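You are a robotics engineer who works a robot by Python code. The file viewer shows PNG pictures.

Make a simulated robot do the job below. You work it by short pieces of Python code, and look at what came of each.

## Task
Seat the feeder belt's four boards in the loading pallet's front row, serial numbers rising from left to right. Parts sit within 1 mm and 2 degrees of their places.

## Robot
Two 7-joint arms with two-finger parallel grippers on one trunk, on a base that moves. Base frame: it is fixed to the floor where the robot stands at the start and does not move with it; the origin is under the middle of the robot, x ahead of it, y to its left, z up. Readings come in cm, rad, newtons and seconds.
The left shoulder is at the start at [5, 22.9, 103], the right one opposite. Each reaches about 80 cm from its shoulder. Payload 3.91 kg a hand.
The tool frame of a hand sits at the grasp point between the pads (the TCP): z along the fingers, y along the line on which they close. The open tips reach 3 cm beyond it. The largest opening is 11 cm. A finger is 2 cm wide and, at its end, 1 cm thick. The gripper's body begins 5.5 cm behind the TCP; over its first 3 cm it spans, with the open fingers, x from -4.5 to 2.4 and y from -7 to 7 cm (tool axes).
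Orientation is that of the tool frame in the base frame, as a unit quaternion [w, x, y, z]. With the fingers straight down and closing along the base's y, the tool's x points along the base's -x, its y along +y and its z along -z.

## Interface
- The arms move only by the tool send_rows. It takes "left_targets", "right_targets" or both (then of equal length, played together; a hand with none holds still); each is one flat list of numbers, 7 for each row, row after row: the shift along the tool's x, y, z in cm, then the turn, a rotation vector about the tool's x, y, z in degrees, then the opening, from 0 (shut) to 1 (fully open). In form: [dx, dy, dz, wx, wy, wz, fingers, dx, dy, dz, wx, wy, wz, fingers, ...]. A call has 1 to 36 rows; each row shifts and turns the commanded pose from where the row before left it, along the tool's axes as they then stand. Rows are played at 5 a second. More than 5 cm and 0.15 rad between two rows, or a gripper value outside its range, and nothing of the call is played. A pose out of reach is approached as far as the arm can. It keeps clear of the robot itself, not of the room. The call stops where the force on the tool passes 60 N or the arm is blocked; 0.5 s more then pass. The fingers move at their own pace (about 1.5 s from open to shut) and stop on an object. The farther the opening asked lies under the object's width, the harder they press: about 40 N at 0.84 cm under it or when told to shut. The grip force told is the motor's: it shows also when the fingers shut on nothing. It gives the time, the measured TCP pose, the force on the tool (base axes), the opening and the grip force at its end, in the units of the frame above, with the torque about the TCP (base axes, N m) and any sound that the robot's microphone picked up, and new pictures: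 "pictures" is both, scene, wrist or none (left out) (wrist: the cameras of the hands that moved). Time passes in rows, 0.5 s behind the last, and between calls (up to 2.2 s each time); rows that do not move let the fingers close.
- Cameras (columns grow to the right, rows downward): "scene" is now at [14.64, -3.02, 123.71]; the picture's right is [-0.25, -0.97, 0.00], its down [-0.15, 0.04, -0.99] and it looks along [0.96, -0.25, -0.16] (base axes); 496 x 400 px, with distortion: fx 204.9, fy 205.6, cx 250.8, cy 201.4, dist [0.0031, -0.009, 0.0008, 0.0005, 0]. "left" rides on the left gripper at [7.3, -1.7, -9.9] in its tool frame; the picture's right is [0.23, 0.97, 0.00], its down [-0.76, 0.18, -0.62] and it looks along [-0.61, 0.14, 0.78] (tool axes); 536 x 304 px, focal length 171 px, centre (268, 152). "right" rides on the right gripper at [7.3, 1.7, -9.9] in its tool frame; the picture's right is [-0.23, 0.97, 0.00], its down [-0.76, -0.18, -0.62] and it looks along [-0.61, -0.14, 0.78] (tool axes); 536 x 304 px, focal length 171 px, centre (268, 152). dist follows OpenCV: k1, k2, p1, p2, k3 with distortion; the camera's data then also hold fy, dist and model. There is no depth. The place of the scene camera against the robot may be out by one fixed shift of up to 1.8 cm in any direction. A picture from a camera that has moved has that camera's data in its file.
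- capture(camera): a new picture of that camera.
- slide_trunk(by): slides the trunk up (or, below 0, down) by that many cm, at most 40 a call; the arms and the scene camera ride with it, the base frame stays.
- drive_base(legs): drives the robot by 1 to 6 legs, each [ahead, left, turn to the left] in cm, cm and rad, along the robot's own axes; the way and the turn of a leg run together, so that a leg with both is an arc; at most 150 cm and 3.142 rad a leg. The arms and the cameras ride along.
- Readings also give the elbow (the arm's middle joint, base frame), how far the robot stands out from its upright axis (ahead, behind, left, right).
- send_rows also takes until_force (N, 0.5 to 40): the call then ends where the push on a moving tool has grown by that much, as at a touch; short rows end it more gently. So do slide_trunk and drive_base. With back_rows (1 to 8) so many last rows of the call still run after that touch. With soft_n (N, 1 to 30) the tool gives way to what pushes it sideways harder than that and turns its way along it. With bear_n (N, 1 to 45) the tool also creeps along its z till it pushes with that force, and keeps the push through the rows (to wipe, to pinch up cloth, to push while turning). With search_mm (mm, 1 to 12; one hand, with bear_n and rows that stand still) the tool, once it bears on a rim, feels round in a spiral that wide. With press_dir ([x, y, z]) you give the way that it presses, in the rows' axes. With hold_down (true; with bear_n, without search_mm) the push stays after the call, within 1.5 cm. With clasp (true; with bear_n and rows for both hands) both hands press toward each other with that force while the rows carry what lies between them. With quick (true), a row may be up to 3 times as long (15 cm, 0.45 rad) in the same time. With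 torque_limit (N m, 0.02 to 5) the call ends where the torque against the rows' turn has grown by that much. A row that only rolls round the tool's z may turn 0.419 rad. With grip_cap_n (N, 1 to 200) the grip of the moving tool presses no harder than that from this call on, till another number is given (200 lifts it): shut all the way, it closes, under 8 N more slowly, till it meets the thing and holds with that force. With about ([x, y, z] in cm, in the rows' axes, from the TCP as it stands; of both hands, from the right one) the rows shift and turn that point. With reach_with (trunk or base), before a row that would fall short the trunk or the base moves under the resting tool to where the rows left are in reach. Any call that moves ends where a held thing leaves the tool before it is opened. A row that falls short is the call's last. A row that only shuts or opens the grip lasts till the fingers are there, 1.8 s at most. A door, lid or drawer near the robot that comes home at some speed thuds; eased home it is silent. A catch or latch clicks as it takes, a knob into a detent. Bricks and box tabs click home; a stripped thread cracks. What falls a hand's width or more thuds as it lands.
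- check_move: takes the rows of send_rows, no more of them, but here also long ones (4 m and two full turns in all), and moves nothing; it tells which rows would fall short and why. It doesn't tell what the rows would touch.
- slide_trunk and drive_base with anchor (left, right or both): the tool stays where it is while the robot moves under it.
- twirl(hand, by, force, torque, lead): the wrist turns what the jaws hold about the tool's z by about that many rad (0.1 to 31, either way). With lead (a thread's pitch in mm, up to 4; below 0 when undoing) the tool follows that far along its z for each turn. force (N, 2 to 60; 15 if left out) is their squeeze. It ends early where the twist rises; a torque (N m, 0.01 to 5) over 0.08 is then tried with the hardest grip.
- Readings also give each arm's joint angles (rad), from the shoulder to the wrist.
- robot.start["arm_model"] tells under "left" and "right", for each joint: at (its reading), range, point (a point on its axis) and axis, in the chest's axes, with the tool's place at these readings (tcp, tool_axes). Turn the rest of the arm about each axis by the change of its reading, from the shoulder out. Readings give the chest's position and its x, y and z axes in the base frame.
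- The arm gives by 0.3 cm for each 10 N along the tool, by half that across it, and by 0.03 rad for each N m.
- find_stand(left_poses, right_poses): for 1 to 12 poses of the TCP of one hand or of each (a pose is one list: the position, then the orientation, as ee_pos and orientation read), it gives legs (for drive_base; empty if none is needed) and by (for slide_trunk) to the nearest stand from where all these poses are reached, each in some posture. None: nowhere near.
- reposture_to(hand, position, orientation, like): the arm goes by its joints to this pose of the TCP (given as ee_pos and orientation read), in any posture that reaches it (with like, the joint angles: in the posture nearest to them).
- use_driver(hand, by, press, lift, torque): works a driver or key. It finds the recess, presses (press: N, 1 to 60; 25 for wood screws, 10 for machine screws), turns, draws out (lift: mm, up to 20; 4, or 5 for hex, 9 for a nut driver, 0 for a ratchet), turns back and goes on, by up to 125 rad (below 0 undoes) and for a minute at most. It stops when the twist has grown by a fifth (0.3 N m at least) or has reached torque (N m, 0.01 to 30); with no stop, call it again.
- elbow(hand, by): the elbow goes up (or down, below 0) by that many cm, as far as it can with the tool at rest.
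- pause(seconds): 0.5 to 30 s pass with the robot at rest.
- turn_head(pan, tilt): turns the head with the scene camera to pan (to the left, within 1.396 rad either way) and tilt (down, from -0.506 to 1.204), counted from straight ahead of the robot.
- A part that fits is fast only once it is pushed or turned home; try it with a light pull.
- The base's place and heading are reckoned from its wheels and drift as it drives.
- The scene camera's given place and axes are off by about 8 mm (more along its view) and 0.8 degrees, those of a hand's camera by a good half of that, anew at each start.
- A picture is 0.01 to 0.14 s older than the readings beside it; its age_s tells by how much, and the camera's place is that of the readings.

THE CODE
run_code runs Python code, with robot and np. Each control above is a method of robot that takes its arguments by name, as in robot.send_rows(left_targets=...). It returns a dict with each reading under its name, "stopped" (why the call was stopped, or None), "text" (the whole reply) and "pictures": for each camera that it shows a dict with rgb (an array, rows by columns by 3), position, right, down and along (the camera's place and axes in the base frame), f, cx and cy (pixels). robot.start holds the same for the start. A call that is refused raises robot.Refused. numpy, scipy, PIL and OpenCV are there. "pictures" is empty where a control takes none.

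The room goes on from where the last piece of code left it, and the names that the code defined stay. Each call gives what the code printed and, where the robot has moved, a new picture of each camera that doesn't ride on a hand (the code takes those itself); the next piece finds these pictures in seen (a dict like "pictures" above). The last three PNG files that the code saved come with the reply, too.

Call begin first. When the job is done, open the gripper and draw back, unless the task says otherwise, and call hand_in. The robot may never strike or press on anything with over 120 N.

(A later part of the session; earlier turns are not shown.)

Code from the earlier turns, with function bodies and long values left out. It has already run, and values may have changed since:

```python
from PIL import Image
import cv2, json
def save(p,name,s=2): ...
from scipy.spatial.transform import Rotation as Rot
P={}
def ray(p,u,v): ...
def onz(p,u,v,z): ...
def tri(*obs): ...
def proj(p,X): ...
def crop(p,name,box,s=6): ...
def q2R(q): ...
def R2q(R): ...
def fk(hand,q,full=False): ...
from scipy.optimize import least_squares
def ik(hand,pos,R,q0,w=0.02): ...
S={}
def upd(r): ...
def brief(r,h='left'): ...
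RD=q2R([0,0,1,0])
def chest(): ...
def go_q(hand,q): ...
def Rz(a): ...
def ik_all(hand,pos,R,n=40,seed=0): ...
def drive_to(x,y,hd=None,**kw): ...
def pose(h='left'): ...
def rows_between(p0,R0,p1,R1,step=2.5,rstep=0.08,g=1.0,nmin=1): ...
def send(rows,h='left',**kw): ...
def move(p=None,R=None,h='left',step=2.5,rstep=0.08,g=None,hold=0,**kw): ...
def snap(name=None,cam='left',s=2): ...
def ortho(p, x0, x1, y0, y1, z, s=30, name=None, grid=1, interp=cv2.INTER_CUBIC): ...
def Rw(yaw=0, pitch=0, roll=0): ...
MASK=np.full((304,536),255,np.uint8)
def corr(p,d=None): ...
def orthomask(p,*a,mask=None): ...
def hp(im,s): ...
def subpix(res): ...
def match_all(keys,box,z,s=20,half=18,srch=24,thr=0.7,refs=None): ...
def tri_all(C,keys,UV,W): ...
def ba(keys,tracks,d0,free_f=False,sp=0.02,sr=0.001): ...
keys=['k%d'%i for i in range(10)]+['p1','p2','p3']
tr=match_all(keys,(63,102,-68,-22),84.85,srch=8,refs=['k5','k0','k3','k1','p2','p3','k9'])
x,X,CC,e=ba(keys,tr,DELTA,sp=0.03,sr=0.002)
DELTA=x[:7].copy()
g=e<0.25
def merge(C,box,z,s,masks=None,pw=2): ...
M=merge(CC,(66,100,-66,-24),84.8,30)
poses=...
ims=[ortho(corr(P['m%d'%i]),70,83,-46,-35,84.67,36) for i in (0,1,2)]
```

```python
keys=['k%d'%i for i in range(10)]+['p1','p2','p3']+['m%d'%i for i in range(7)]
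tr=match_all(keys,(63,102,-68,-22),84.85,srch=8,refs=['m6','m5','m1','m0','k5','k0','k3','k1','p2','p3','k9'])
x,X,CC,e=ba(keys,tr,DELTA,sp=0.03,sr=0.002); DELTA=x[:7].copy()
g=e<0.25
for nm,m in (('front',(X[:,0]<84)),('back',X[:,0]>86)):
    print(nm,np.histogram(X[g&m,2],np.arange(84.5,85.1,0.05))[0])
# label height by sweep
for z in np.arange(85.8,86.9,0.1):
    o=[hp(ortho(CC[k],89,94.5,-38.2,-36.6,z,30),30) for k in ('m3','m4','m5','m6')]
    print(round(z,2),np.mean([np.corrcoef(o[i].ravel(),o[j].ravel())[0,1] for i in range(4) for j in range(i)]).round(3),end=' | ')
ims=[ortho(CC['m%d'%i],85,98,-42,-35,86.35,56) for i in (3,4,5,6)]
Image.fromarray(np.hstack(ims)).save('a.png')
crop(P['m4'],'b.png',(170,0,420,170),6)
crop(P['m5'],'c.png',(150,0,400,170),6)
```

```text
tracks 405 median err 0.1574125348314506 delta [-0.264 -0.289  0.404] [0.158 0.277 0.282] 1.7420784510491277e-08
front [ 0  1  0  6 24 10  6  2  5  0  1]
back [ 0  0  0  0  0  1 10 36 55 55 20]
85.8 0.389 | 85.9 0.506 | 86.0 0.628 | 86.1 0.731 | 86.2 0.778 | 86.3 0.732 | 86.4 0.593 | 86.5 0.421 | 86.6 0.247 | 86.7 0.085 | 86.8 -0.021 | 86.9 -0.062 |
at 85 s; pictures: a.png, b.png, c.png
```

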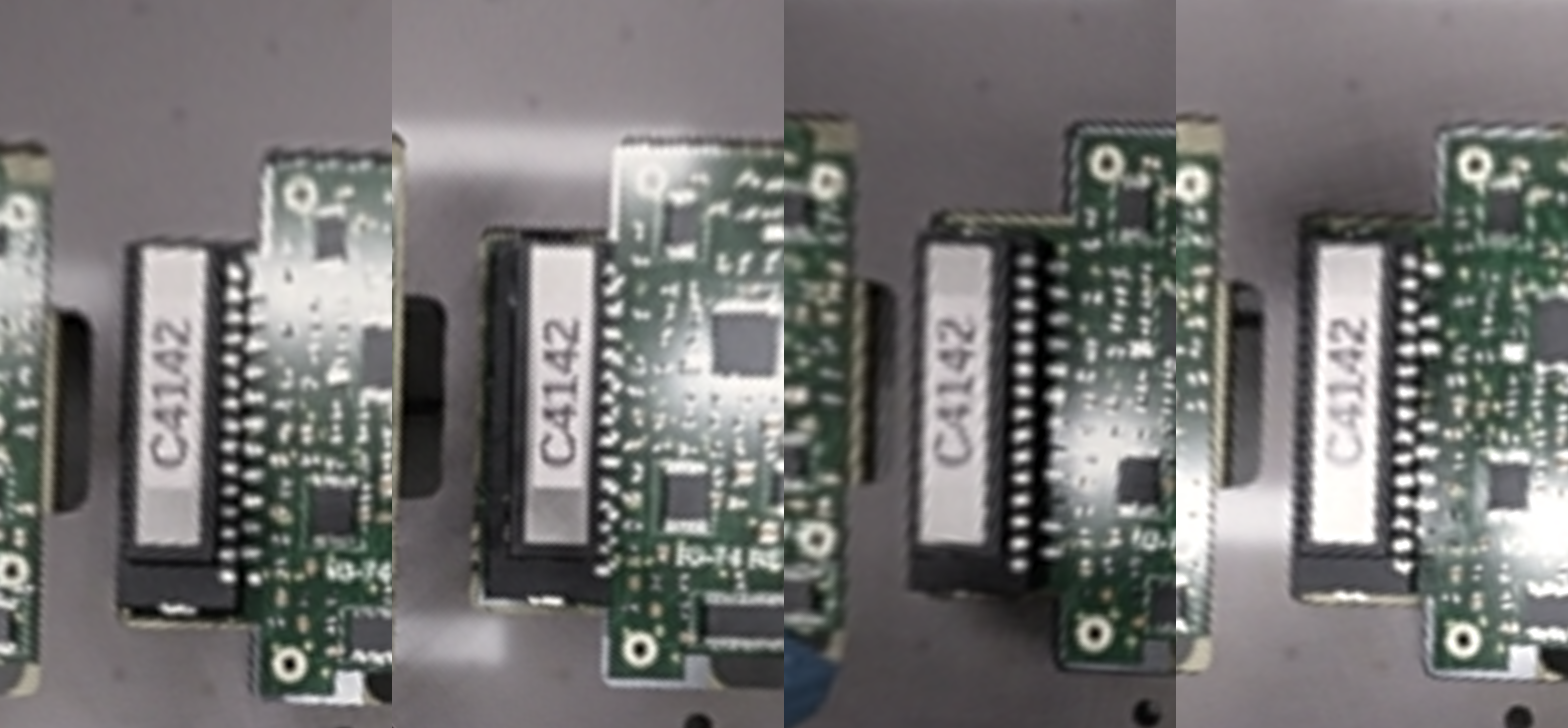

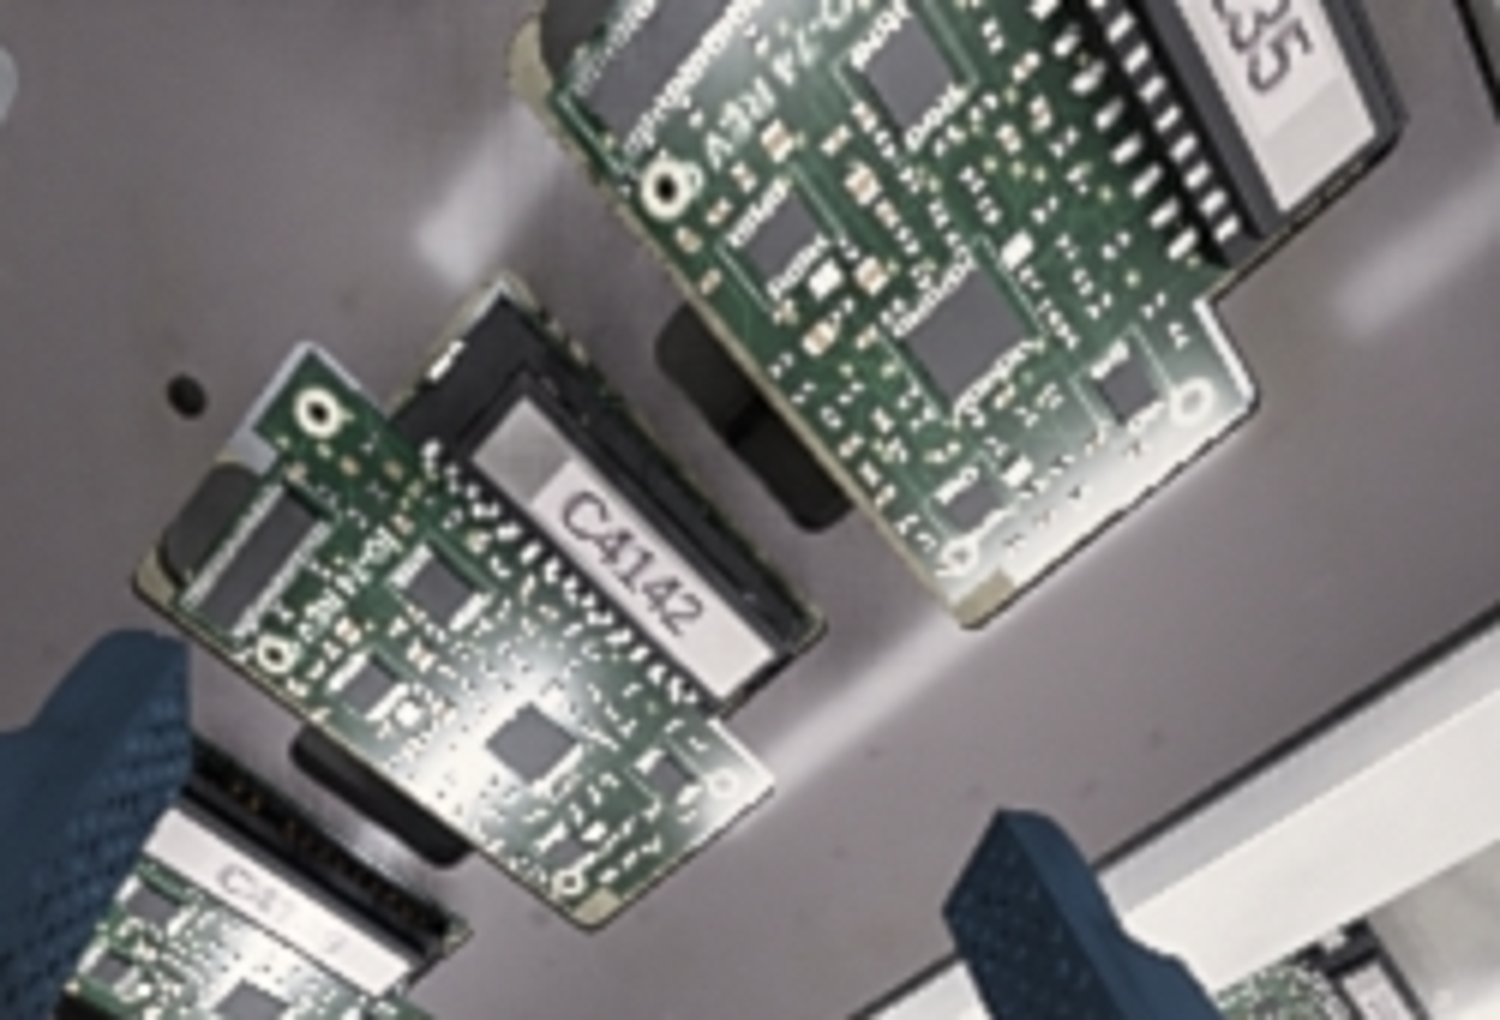

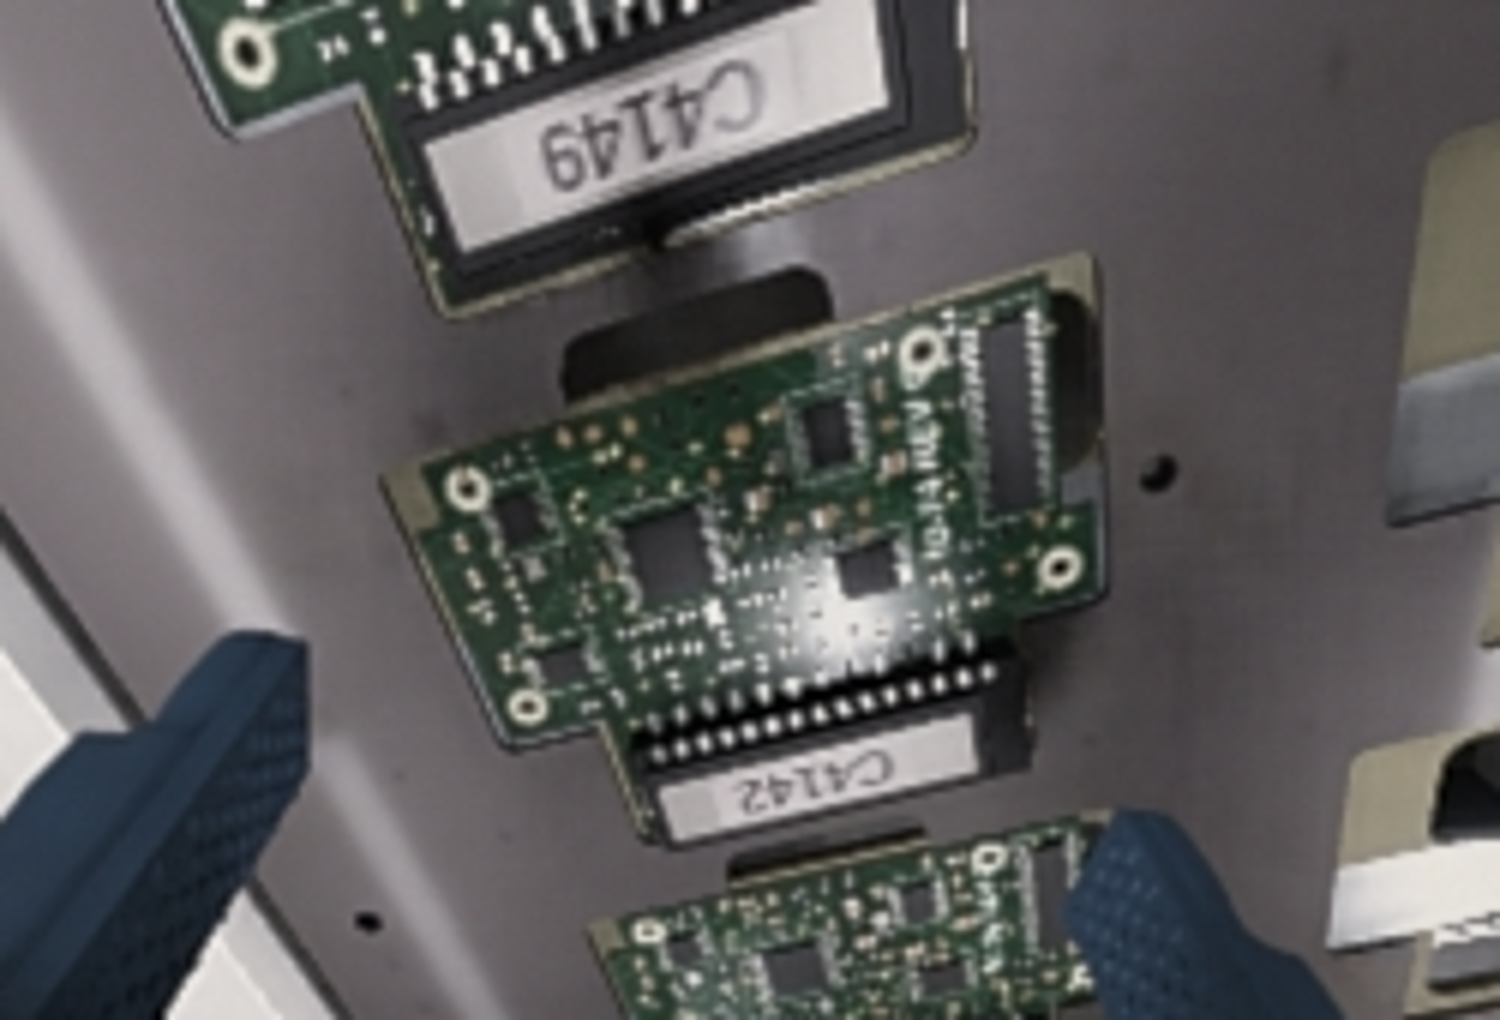

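```python
def sweep(ks,box,zs):
    out=[]
    for z in zs:
        o=[hp(ortho(CC[k],*box,z,30),30) for k in ks]
        out.append(np.mean([np.corrcoef(o[i].ravel(),o[j].ravel())[0,1] for i in range(len(o)) for j in range(i)]))
    return ' '.join('%.1f:%.2f'%a for a in zip(zs,out))
print('pins',sweep(('m3','m5','m6'),(88.5,93.5,-39.1,-38.5),np.arange(85,86.4,0.1)))
r=move([83,-39,94],Rw(0,-45,0),rstep=0.1,hold=2); brief(r); p=snap('n0')
u,v=proj(corr(p),[88,-38,85.5]).astype(int); print(u,v)
crop(p,'a.png',(u-80,max(0,v-50),u+80,max(0,v-50)+100),9)
r=move([80,-41,100],RD,rstep=0.1)
```

```text
pins 85.0:-0.11 85.1:-0.13 85.2:-0.11 85.3:-0.03 85.4:0.12 85.5:0.33 85.6:0.57 85.7:0.79 85.8:0.90 85.9:0.89 86.0:0.82 86.1:0.73 86.2:0.65 86.3:0.62 86.4:0.65
t 87.1 stop None | pos [82.92, -39.02, 93.84] q [0.379, -0.001, 0.925, 0.001] F [-0.7, 0.2, -0.2] T [-0.01, -0.01, 0.02] w 11.01 g 0.0 
   J [1.112, 1.36, -1.576, 2.025, 0.466, -1.34, 1.848] elb [68.48, -10.96, 118.39] base [19.88, -34.99, -0.878] chest [19.72, -35.06, 122.41] out [50.0, 29.5, 59.0, 34.3]
283 80
at 90 s; pictures: scene, n0.png, a.png
```

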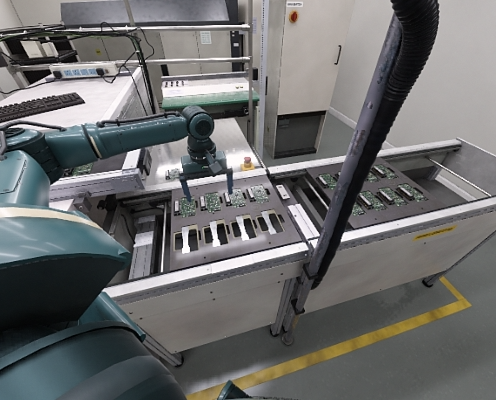

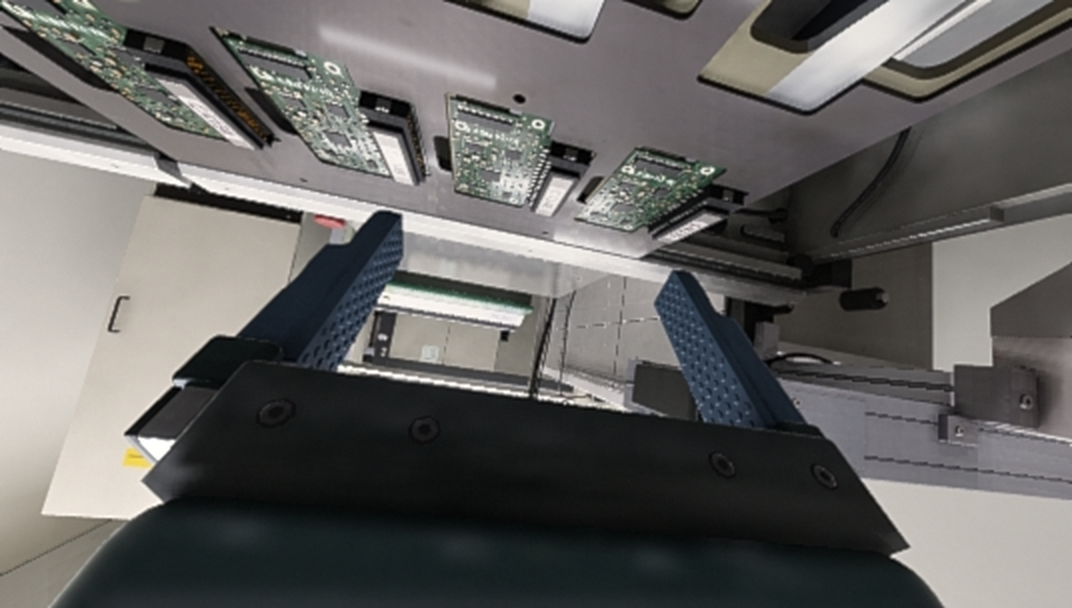

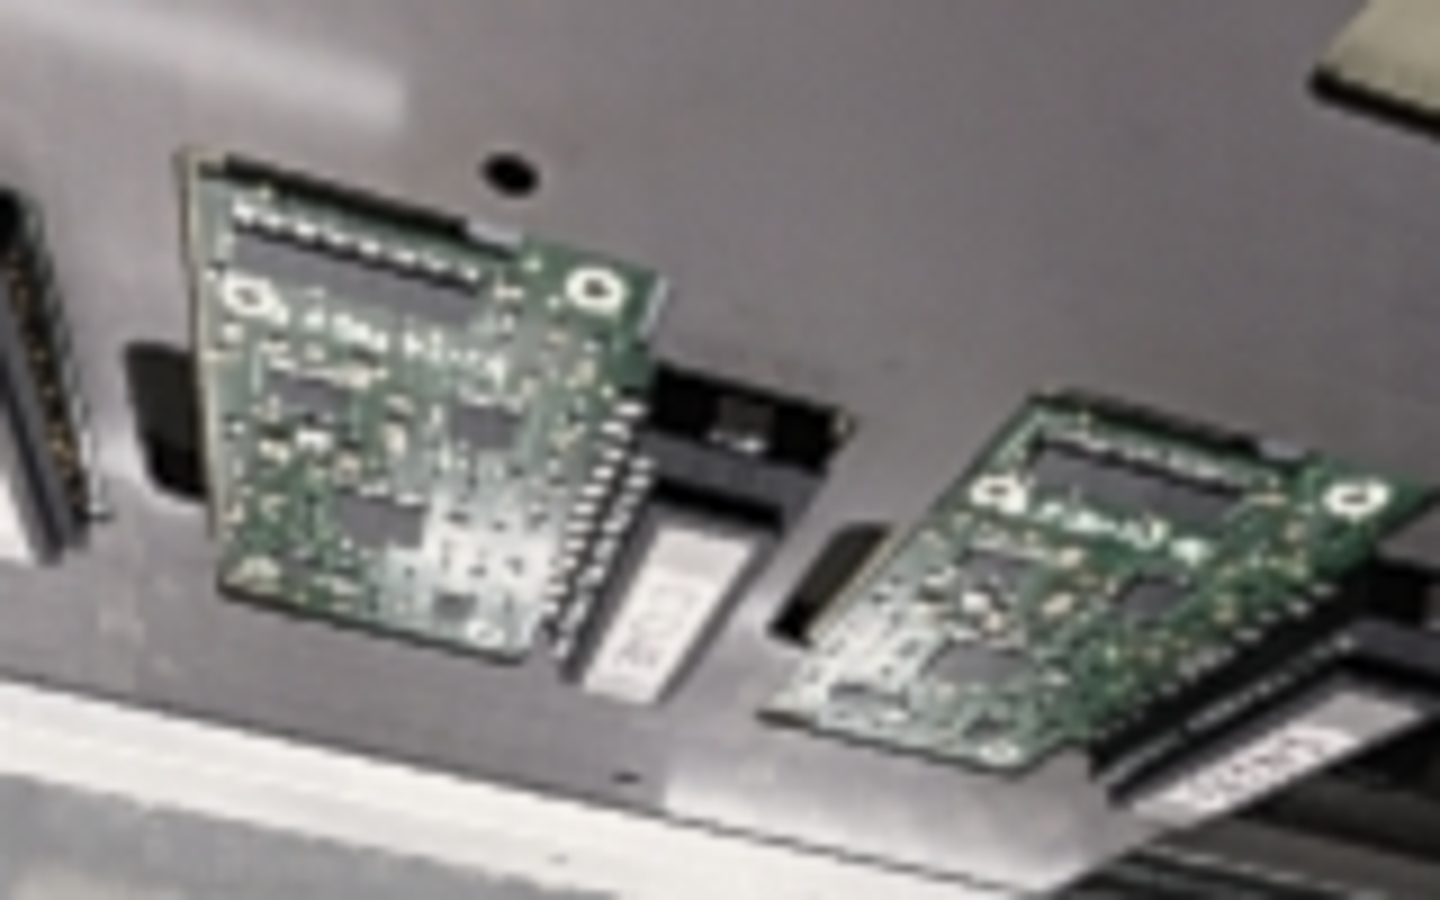

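```python
pr,Rr=pose('right')
r=move(pr,Rz(1.3)@Rr,h='right',rstep=0.14); brief(r,'right')
p=snap('rb','right')
r=move(pr,Rr,h='right',rstep=0.14); brief(r,'right')
bx,by,bh=S['robot x, y, heading']
q=dict(p); Rb=Rz(-bh)
for k in ('right','down','along'): q[k]=Rb@p[k]
q['position']=Rb@(p['position']-np.array([bx,by,0])); print(q['position'])
ortho(q,-45,45,-45,45,12,9,'a.png',5);
```

```text
t 92.2 stop None | pos [7.62, -62.9, 72.69] q [0.012, -0.261, 0.964, -0.051] F [-0.3, -0.4, 0.3] T [-0.02, 0.03, 0.04] w 10.99 g 0.1 
   J [-0.771, 0.719, -0.325, 2.161, 0.155, -1.121, -0.717] elb [-19.72, -54.49, 104.39] base [19.88, -34.99, -0.878] chest [19.78, -35.15, 122.96] out [49.0, 29.5, 58.4, 50.1]
t 94.3 stop None | pos [7.46, -62.94, 72.65] q [-0.015, 0.273, 0.961, -0.051] F [0.0, 0.7, 0.3] T [0.0, 0.01, -0.01] w 10.99 g 0.1 
   J [-0.803, 0.251, -0.059, 2.159, 0.024, -1.323, -0.108] elb [-13.5, -43.02, 100.57] base [19.88, -34.99, -0.878] chest [19.85, -35.05, 122.78] out [49.0, 29.5, 58.4, 36.1]
[  9.902 -34.055  82.37 ]
at 94 s; pictures: scene, rb.png, a.png
```

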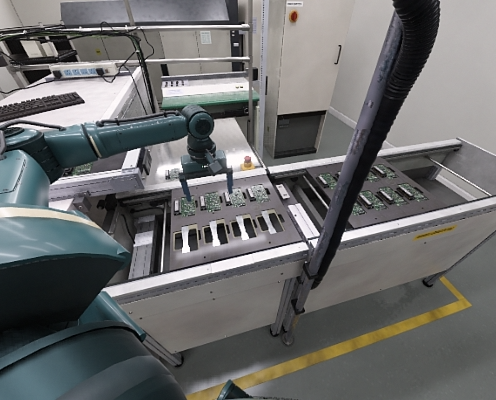

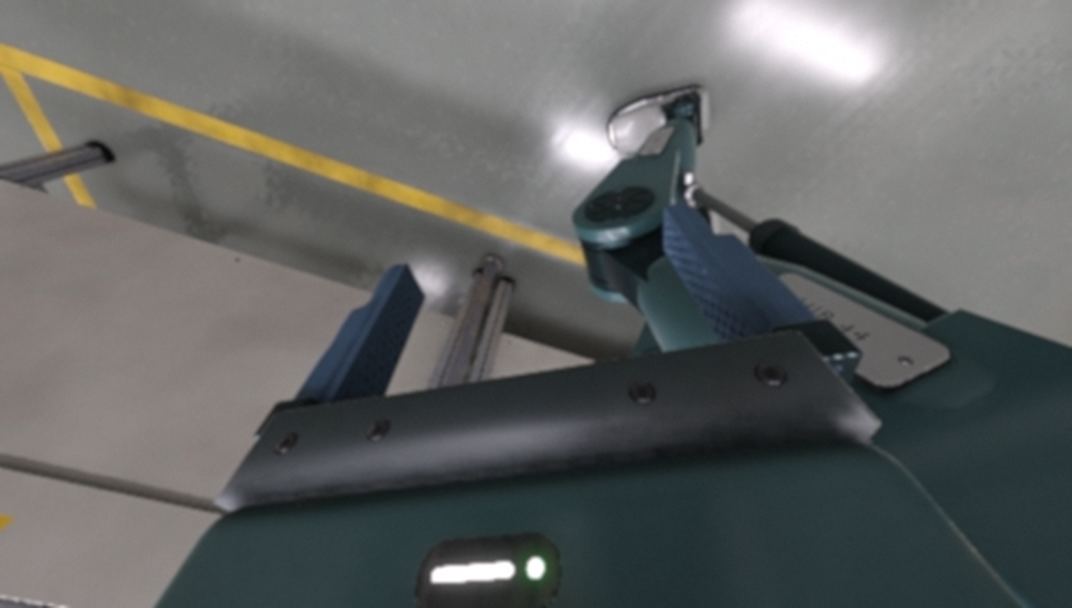

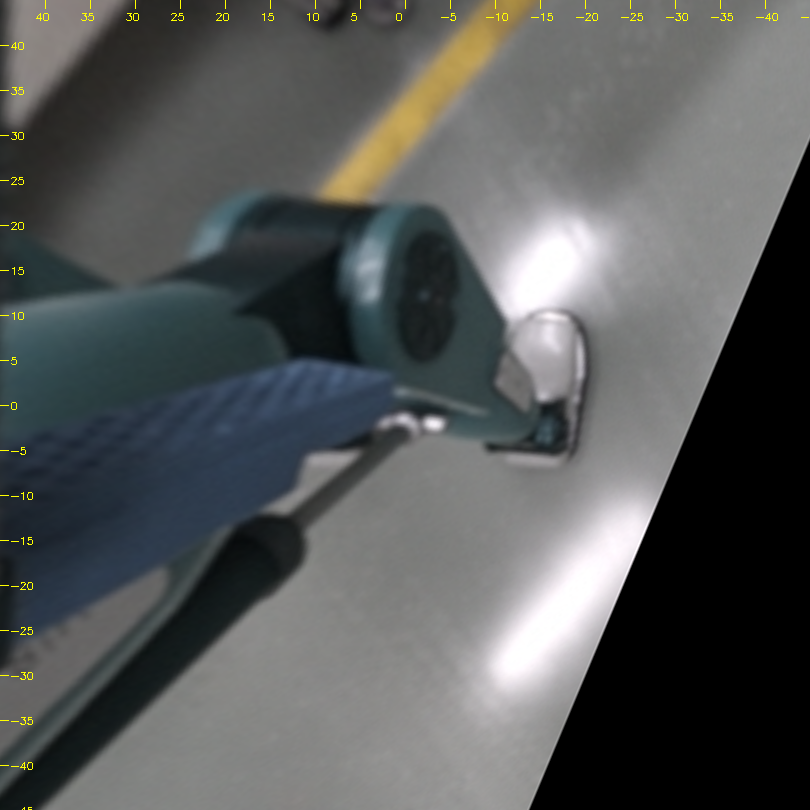

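```python
CCP=CC
r=move([80,-30,114],RD); brief(r)
r=drive_to(27,5); brief(r)
r=move([98,15,114],RD); brief(r)
snap('b0')
r=upd(robot.turn_head(pan=0.9,tilt=0.6))
ortho(corr(P['b0']),86,112,-22,45,100,18,'a.png',2);
```

```text
t 96.9 stop None | pos [79.79, -30.07, 113.99] q [0.0, 0.001, 1.0, 0.001] F [0.1, -0.2, -0.7] T [-0.04, -0.02, 0.01] w 11.01 g 0.0 
   J [1.463, 1.599, -1.138, 1.815, 1.653, -1.885, 1.108] elb [65.28, -5.39, 123.73] base [19.88, -34.99, -0.878] chest [19.86, -35.05, 122.78] out [40.3, 29.5, 59.3, 36.1]
t 100.3 stop None | pos [86.64, 10.64, 113.93] q [0.002, -0.004, 1.0, 0.0] F [-0.1, -0.4, -0.1] T [0.02, 0.02, 0.03] w 11.01 g 0.0 
   J [1.463, 1.599, -1.136, 1.815, 1.653, -1.885, 1.108] elb [71.91, 35.04, 123.57] base [26.46, 4.93, -0.87] chest [26.86, 4.88, 122.64] out [40.3, 29.5, 59.2, 36.2]
t 101.8 stop None | pos [98.12, 15.03, 113.86] q [-0.002, 0.001, 1.0, -0.001] F [-0.8, 0.7, 0.2] T [0.03, -0.01, 0.0] w 11.01 g 0.1 
   J [1.457, 1.44, -1.094, 1.267, 1.447, -1.915, 0.67] elb [74.59, 31.0, 123.28] base [26.46, 4.96, -0.87] chest [26.74, 4.88, 122.81] out [44.3, 29.5, 66.4, 36.1]
at 103 s; pictures: scene, b0.png, a.png
```

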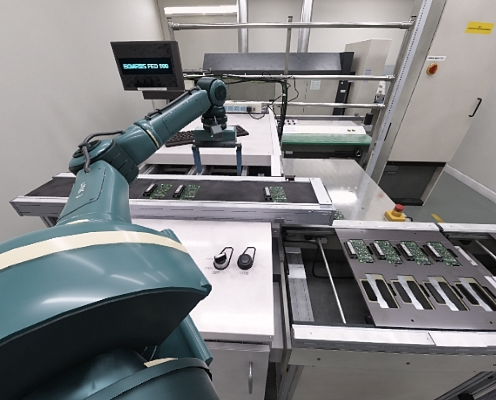

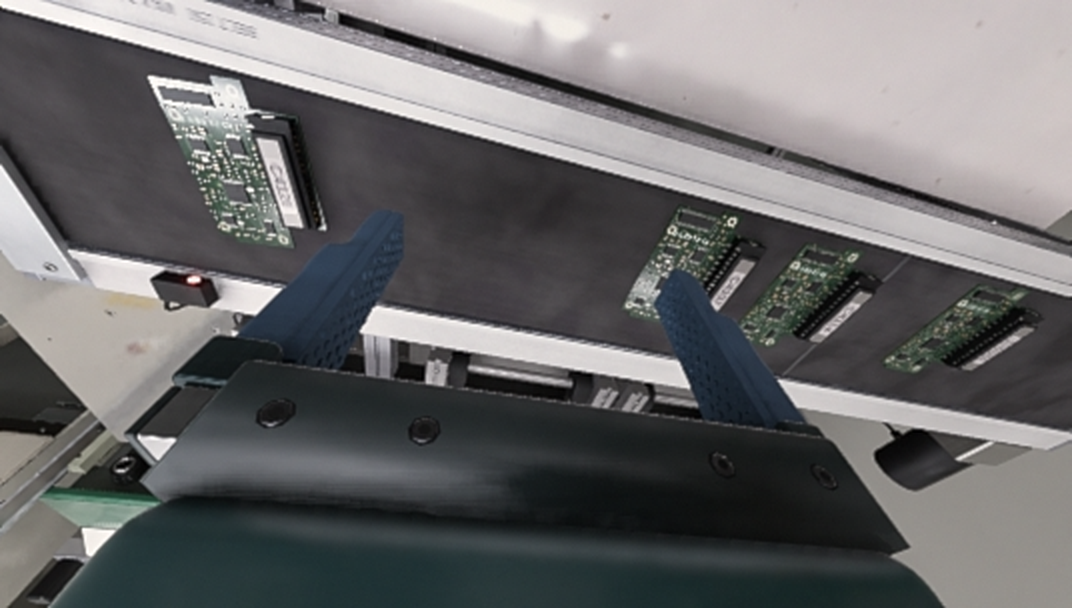

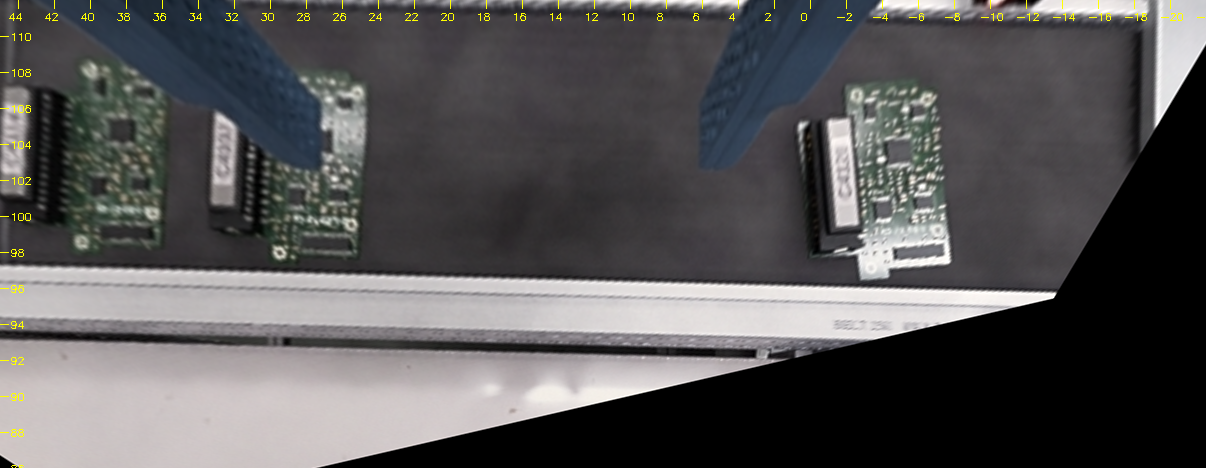

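```python
def look(name,pp,a=(0,0,0),rstep=0.1):
    r=move(pp,Rw(*a),rstep=rstep,hold=2); print(name,r['stopped'],r['left_ee_pos'],r['left_joint angles'],r['left_elbow'],r['chest position'])
    P[name]=snap(); return P[name]
look('b1',[102,0,108]); look('b2',[101,-2,108],(-35,0,0)); look('b3',[102,31,108]); look('b4',[101,36,108],(30,0,0))
ims=[ortho(corr(P[k]),96,110,-9,2,101.2,40) for k in ('b1','b2')]
Image.fromarray(np.hstack(ims)).save('a.png')
ims=[ortho(corr(P[k]),96,110,24,62,101.2,40) for k in ('b3','b4')]
Image.fromarray(np.vstack(ims)).save('b.png')
save(P['b1'],'c.png')
```

```text
b1 None [101.93, -0.2, 108.23] [1.477, 0.99, -1.183, 0.869, 1.33, -1.772, 0.716] [78.41, 17.7, 121.65] [26.66, 4.99, 122.72]
b2 None [101.11, -1.89, 107.98] [1.466, 0.97, -1.178, 0.904, 1.332, -1.772, 0.164] [78.77, 16.89, 121.67] [26.68, 4.96, 122.72]
b3 None [101.98, 31.06, 107.86] [1.265, 1.587, -1.114, 0.906, 1.48, -1.686, 0.187] [72.25, 34.79, 123.38] [26.75, 4.89, 123.05]
b4 None [100.92, 35.94, 108.1] [1.25, 1.642, -1.108, 0.841, 1.492, -1.695, 0.595] [71.13, 35.87, 123.33] [26.76, 4.97, 122.75]
at 112 s; pictures: scene, a.png, b.png, c.png
```

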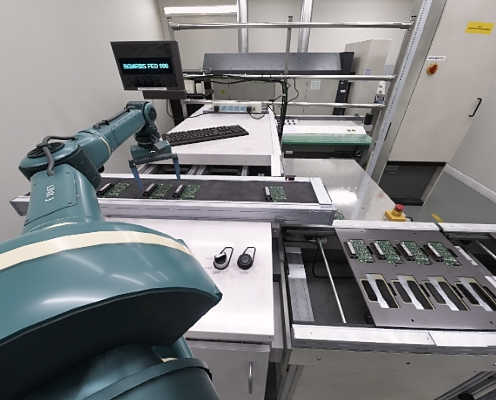

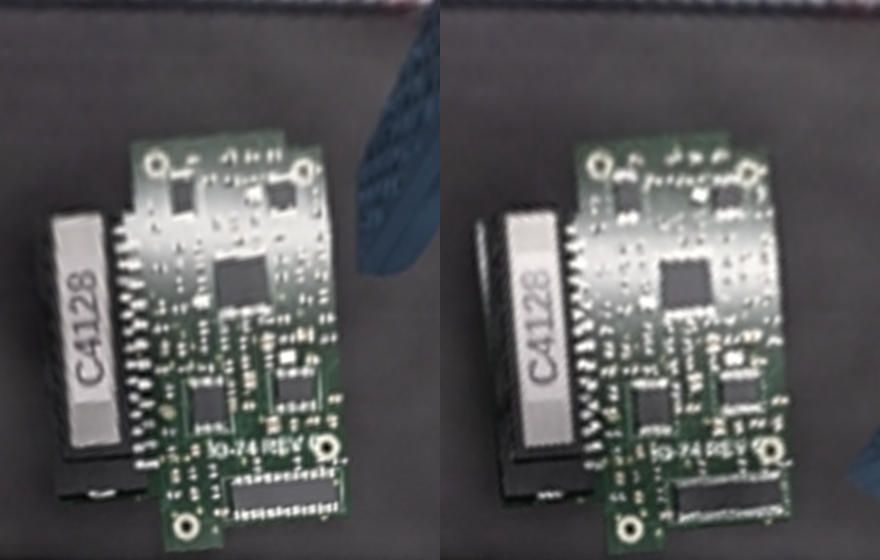

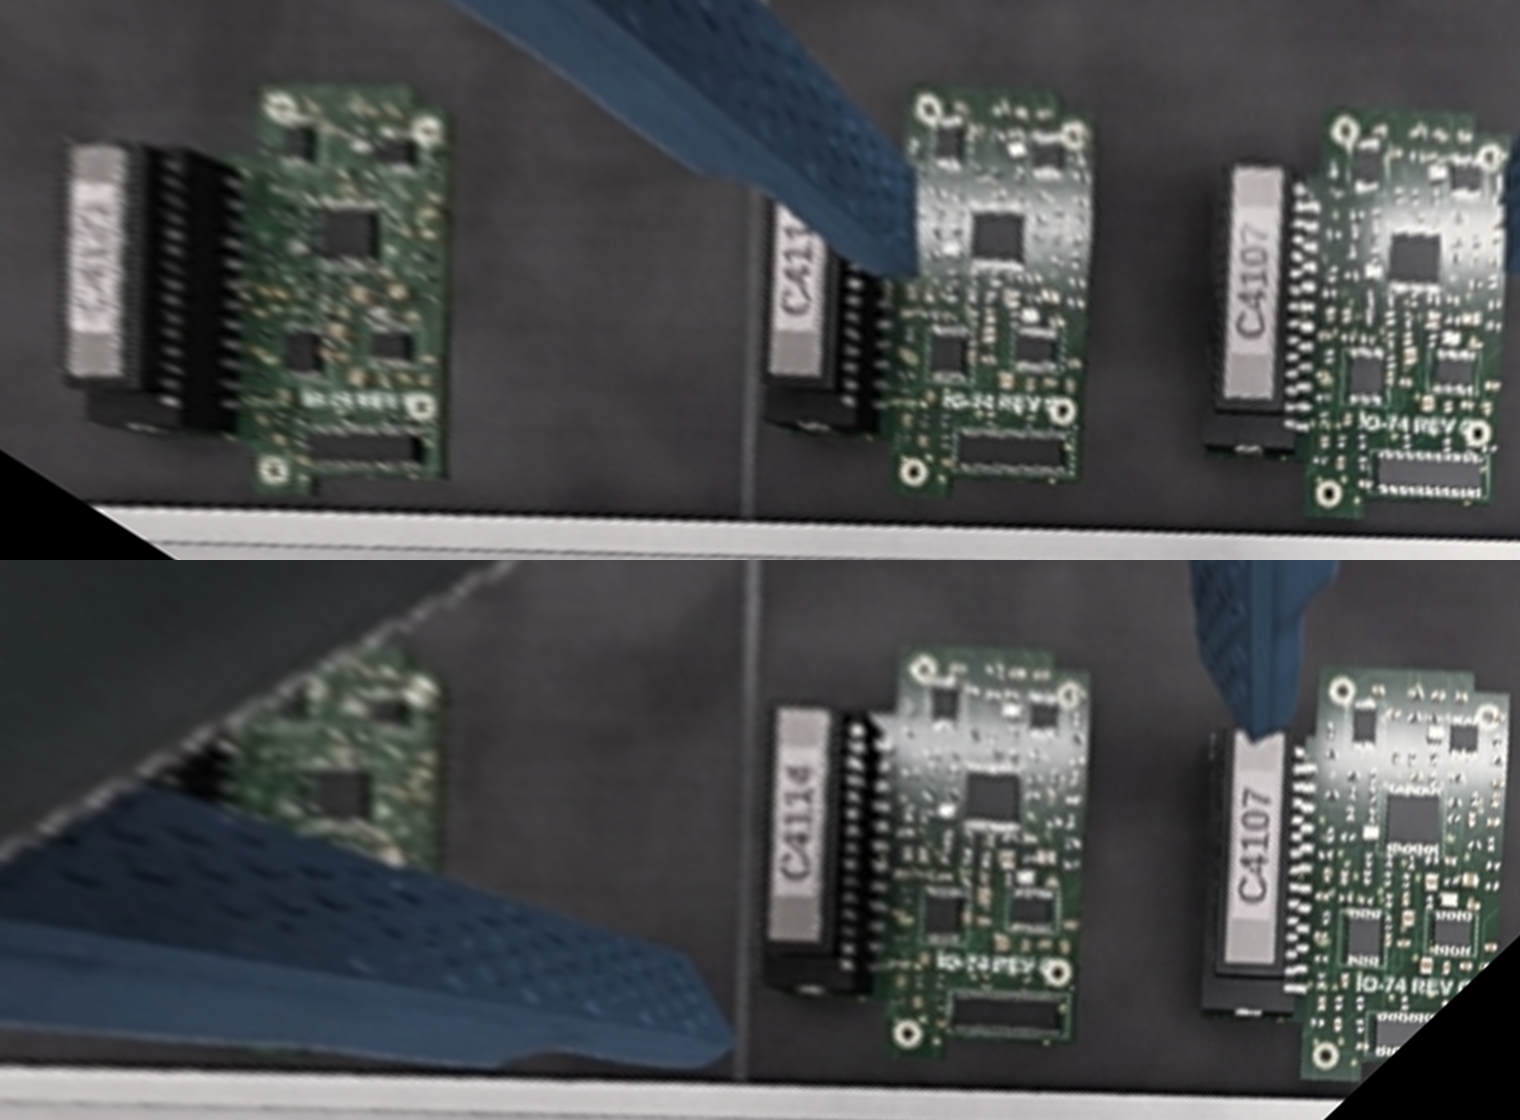

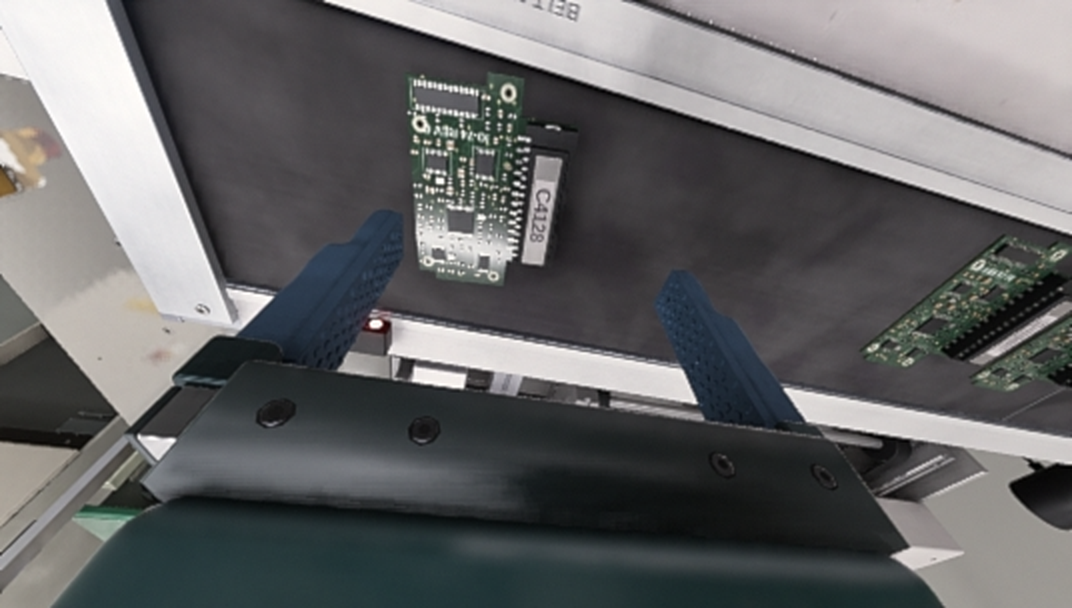

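```python
def orthoF(p,F,box,s,dz=0,mask=None,interp=cv2.INTER_CUBIC):
    # F=(origin xyz, R 3x3); box in the frame's xy
    o,R=F; x0,x1,y0,y1=box
    H=int(round((x1-x0)*s));W=int(round((y1-y0)*s))
    xs=x1-(np.arange(H)+.5)/s; ys=y1-(np.arange(W)+.5)/s
    L=np.stack([np.repeat(xs[:,None],W,1),np.repeat(ys[None],H,0),np.full((H,W),float(dz))],-1)
    uv=proj(p,L@R.T+o).astype(np.float32)
    im=cv2.remap(p['rgb'],uv[...,0]-.5,uv[...,1]-.5,interp)
    m=cv2.remap(MASK if mask is None else mask,uv[...,0]-.5,uv[...,1]-.5,cv2.INTER_NEAREST)
    return im,m
def mergeF(cs,Fs,box,s,dz=0,fn=np.nanmedian):
    ims=[]
    for c,F in zip(cs,Fs):
        im,m=orthoF(c,F,box,s,dz); im=im.astype(np.float32); im[cv2.erode(m,np.ones((5,5),np.uint8))==0]=np.nan; ims.append(im)
    import warnings
    with warnings.catch_warnings():
        warnings.simplefilter('ignore'); return np.nan_to_num(fn(np.array(ims),0)).astype(np.uint8)
def patchmatch(T,I,Mk,box,s,half=0.8,srch=0.4,step=0.8,thr=0.55,valid=None):
    x0,x1,y0,y1=box; h=int(half*s); sr=int(srch*s); A=[];B=[];Q=[]
    for v in range(h+sr,T.shape[0]-h-sr,int(step*s)):
        for u in range(h+sr,T.shape[1]-h-sr,int(step*s)):
            if valid is not None and not valid[v,u]: continue
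            if Mk[v-h:v+h+1,u-h:u+h+1].min()==0: continue
            sp=subpix(cv2.matchTemplate(I[v-h-sr:v+h+sr+1,u-h-sr:u+h+sr+1],T[v-h:v+h+1,u-h:u+h+1],cv2.TM_CCOEFF_NORMED))
            if sp and sp[2]>thr:
                A.append([x1-(v+.5)/s,y1-(u+.5)/s]);B.append([x1-(v+sp[1]-sr+.5)/s,y1-(u+sp[0]-sr+.5)/s]);Q.append(sp[2])
    return np.array(A),np.array(B),np.array(Q)
# first board template from back-row board 2
FB=(np.array([90.9,-41.6,84.95]),Rz(np.radians(-1.7)))
BOX=(-6.5,6.5,-4,6.5); s=30
ks=['m3','m4','m5','m6','k5','k2','k4']
TB=mergeF([CCP[k] for k in ks],[FB]*len(ks),BOX,s)
def validmask(box,s,rects):
    x0,x1,y0,y1=box; xs=x1-(np.arange(int(round((x1-x0)*s)))+.5)/s; ys=y1-(np.arange(int(round((y1-y0)*s)))+.5)/s
    m=np.zeros((len(xs),len(ys)),bool)
    for a,b,c,d in rects: m|=((xs>a)&(xs<b))[:,None]&((ys>c)&(ys<d))[None]
    return m
VB=validmask(BOX,s,[(-4.0,4.5,-1.7,1.7)])
def fit_frame(cs,F,T,box,valid,s=30,dof=(0,1,5),iters=3,srch=(0.8,0.3,0.2),masks=None,half=0.7,step=0.5,thr=0.55,verbose=True,dz=0):
    Th=hp(T,s)
    for it in range(iters):
        obs=[]
        for j,c in enumerate(cs):
            im,m=orthoF(c,F,box,s,dz,mask=None if masks is None else masks[j])
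            A,B,Q=patchmatch(Th,hp(im,s),m,box,s,half,srch[min(it,len(srch)-1)],step,thr,valid)
            if len(A): obs.append((c,np.c_[A,np.full(len(A),dz)],proj(c,np.c_[B,np.full(len(B),dz)]@F[1].T+F[0])))
        def mk(x):
            d=np.zeros(6); d[list(dof)]=x; return F[0]+F[1]@d[:3],F[1]@Rot.from_rotvec(d[3:]).as_matrix()
        def f(x):
            o,R=mk(x); return np.concatenate([(proj(c,A@R.T+o)-uv).ravel() for c,A,uv in obs])
        so=least_squares(f,np.zeros(len(dof)),loss='soft_l1',f_scale=0.3); so=least_squares(f,so.x,loss='cauchy',f_scale=0.25); F=mk(so.x)
    if verbose: print('  n',[len(o[1]) for o in obs],'med',np.median(np.abs(so.fun)).round(2),'o',F[0],'ypr',Rot.from_matrix(F[1]).as_euler('ZYX',degrees=True))
    return F
allk=list(CCP)
FBs=[]
for j in range(4):
    F=(FB[0]+FB[1]@np.array([0,9.2*(1-j),0]),FB[1]); FBs.append(fit_frame([CCP[k] for k in allk],F,TB,BOX,VB,dof=(0,1,2,5)))
Image.fromarray(cv2.resize(TB,None,fx=2,fy=2)).save('a.png')
```

```text
n [51, 73, 77, 100, 17, 17, 15, 77, 6, 71, 86, 75, 33, 61, 25, 60, 82, 101, 85] med 0.1 o [ 91.124 -32.416  84.964] ypr [-1.758  0.     0.   ]
  n [119, 109, 65, 50, 99, 110, 88, 113, 110, 68, 91, 82, 64, 35, 95, 2, 105, 105, 115, 109] med 0.09 o [ 90.9   -41.6    84.951] ypr [-1.734  0.     0.   ]
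  n [109, 38, 27, 113, 79, 93, 43, 19, 109, 71, 98, 2, 82, 11, 113, 59, 53, 94] med 0.1 o [ 90.669 -50.782  84.956] ypr [-1.767  0.     0.   ]
  n [10, 85, 63, 93, 22, 3, 66, 5, 1, 60, 39, 60, 22, 69, 52] med 0.16 o [ 90.447 -59.971  84.938] ypr [-1.718  0.     0.   ]
at 112 s; pictures: a.png
```

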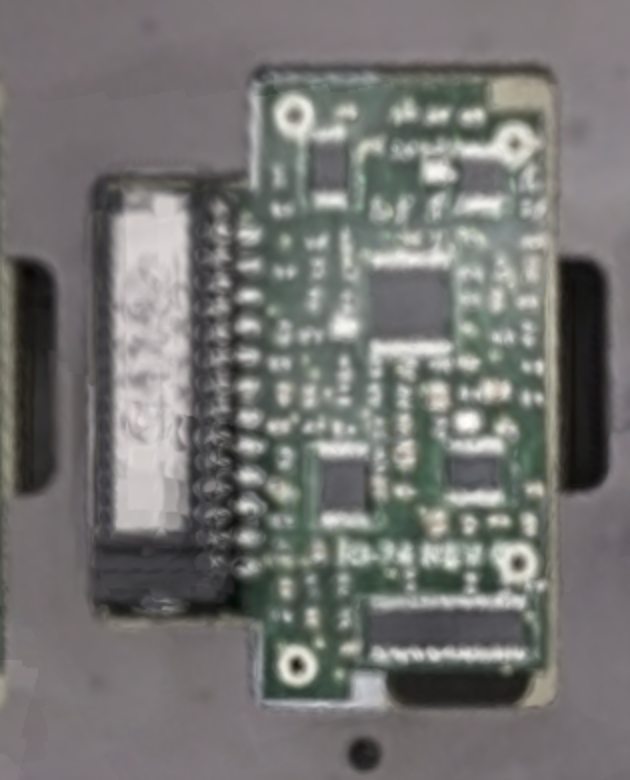

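```python
O=np.array([F[0] for F in FBs]); yaw=np.arctan(np.polyfit(O[:,1],O[:,0],1)[0])*-1; print(np.degrees(yaw))
Rp=Rz(yaw); c0=O.mean(0); pitch=np.linalg.norm(O[0]-O[3])/3; print(pitch)
FBs=[(c0+Rp@np.array([0,pitch*(1.5-j),0]),Rp) for j in range(4)]
def best(F,n,ks=None):
    out=[]
    for k in (ks or allk):
        c=CCP[k]; d=F[0]-c['position']; im,m=orthoF(c,F,(-5,5,-2.5,4.5),4)
        if (m>0).mean()>0.6: out.append(((np.linalg.norm(d))*(np.linalg.norm(d)/abs(d[2]))*max(d@c['along'],1)/np.linalg.norm(d),k))
    return sorted(out)[:n]
def pick(Fl,n):
    L=sorted([(sc,k,j) for j,F in enumerate(Fl) for sc,k in best(F,30)])[:n]; return [CCP[k] for _,k,j in L],[Fl[j] for _,k,j in L]
cs,Fs=pick(FBs,16); TB=mergeF(cs,Fs,BOX,30); TB60=mergeF(cs,Fs,BOX,60)
D=14.98
FPs=[(F[0]+Rp@np.array([-D,0,0]),Rp) for F in FBs]
cs2,Fs2=pick(FPs,16); TP60=mergeF(cs2,Fs2,BOX,60,dz=-0.0)
def gridim(im,box,s,st=1):
    g=im.copy(); x0,x1,y0,y1=box
    for x in np.arange(np.ceil(x0),x1,st):
        v=int(round((x1-x)*s)); cv2.line(g,(0,v),(12,v),(255,255,0),1); cv2.putText(g,'%g'%x,(14,v+4),0,0.4,(255,255,0),1)
    for y in np.arange(np.ceil(y0),y1,st):
        u=int(round((y1-y)*s)); cv2.line(g,(u,0),(u,12),(255,255,0),1); cv2.putText(g,'%g'%y,(u-6,26),0,0.4,(255,255,0),1)
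    return g
Image.fromarray(np.hstack([gridim(TB60,BOX,60),gridim(TP60,BOX,60)])).save('a.png')
import matplotlib; matplotlib.use('Agg'); import matplotlib.pyplot as plt
xs=BOX[1]-(np.arange(TB60.shape[0])+.5)/60; ys=BOX[3]-(np.arange(TB60.shape[1])+.5)/60
fig,ax=plt.subplots(4,1,figsize=(15,11))
for a,(ya,yb) in zip(ax[:2],[(-3.3,-2.9),(-2.4,-1.9)]):
    for T in (TB60,TP60): a.plot(xs,T[:,(ys>ya)&(ys<yb)].mean((1,2)))
    a.set_xticks(np.arange(-6,6.1,.5)); a.grid()
for a,(xa,xb) in zip(ax[2:],[(-1,1.5),(4.7,5.1)]):
    for T in (TB60,TP60): a.plot(ys,T[(xs>xa)&(xs<xb)].mean((0,2)))
    a.set_xticks(np.arange(-4,6.1,.5)); a.grid()
plt.tight_layout(); plt.savefig('b.png',dpi=90)
```

```text
-1.4091903872120926
9.187730032519974
Traceback (most recent call last):
  File "code22", line 25, in <module>
    import matplotlib; matplotlib.use('Agg'); import matplotlib.pyplot as plt
    ^^^^^^^^^^^^^^^^^
ModuleNotFoundError: No module named 'matplotlib'
at 112 s; pictures: a.png
```

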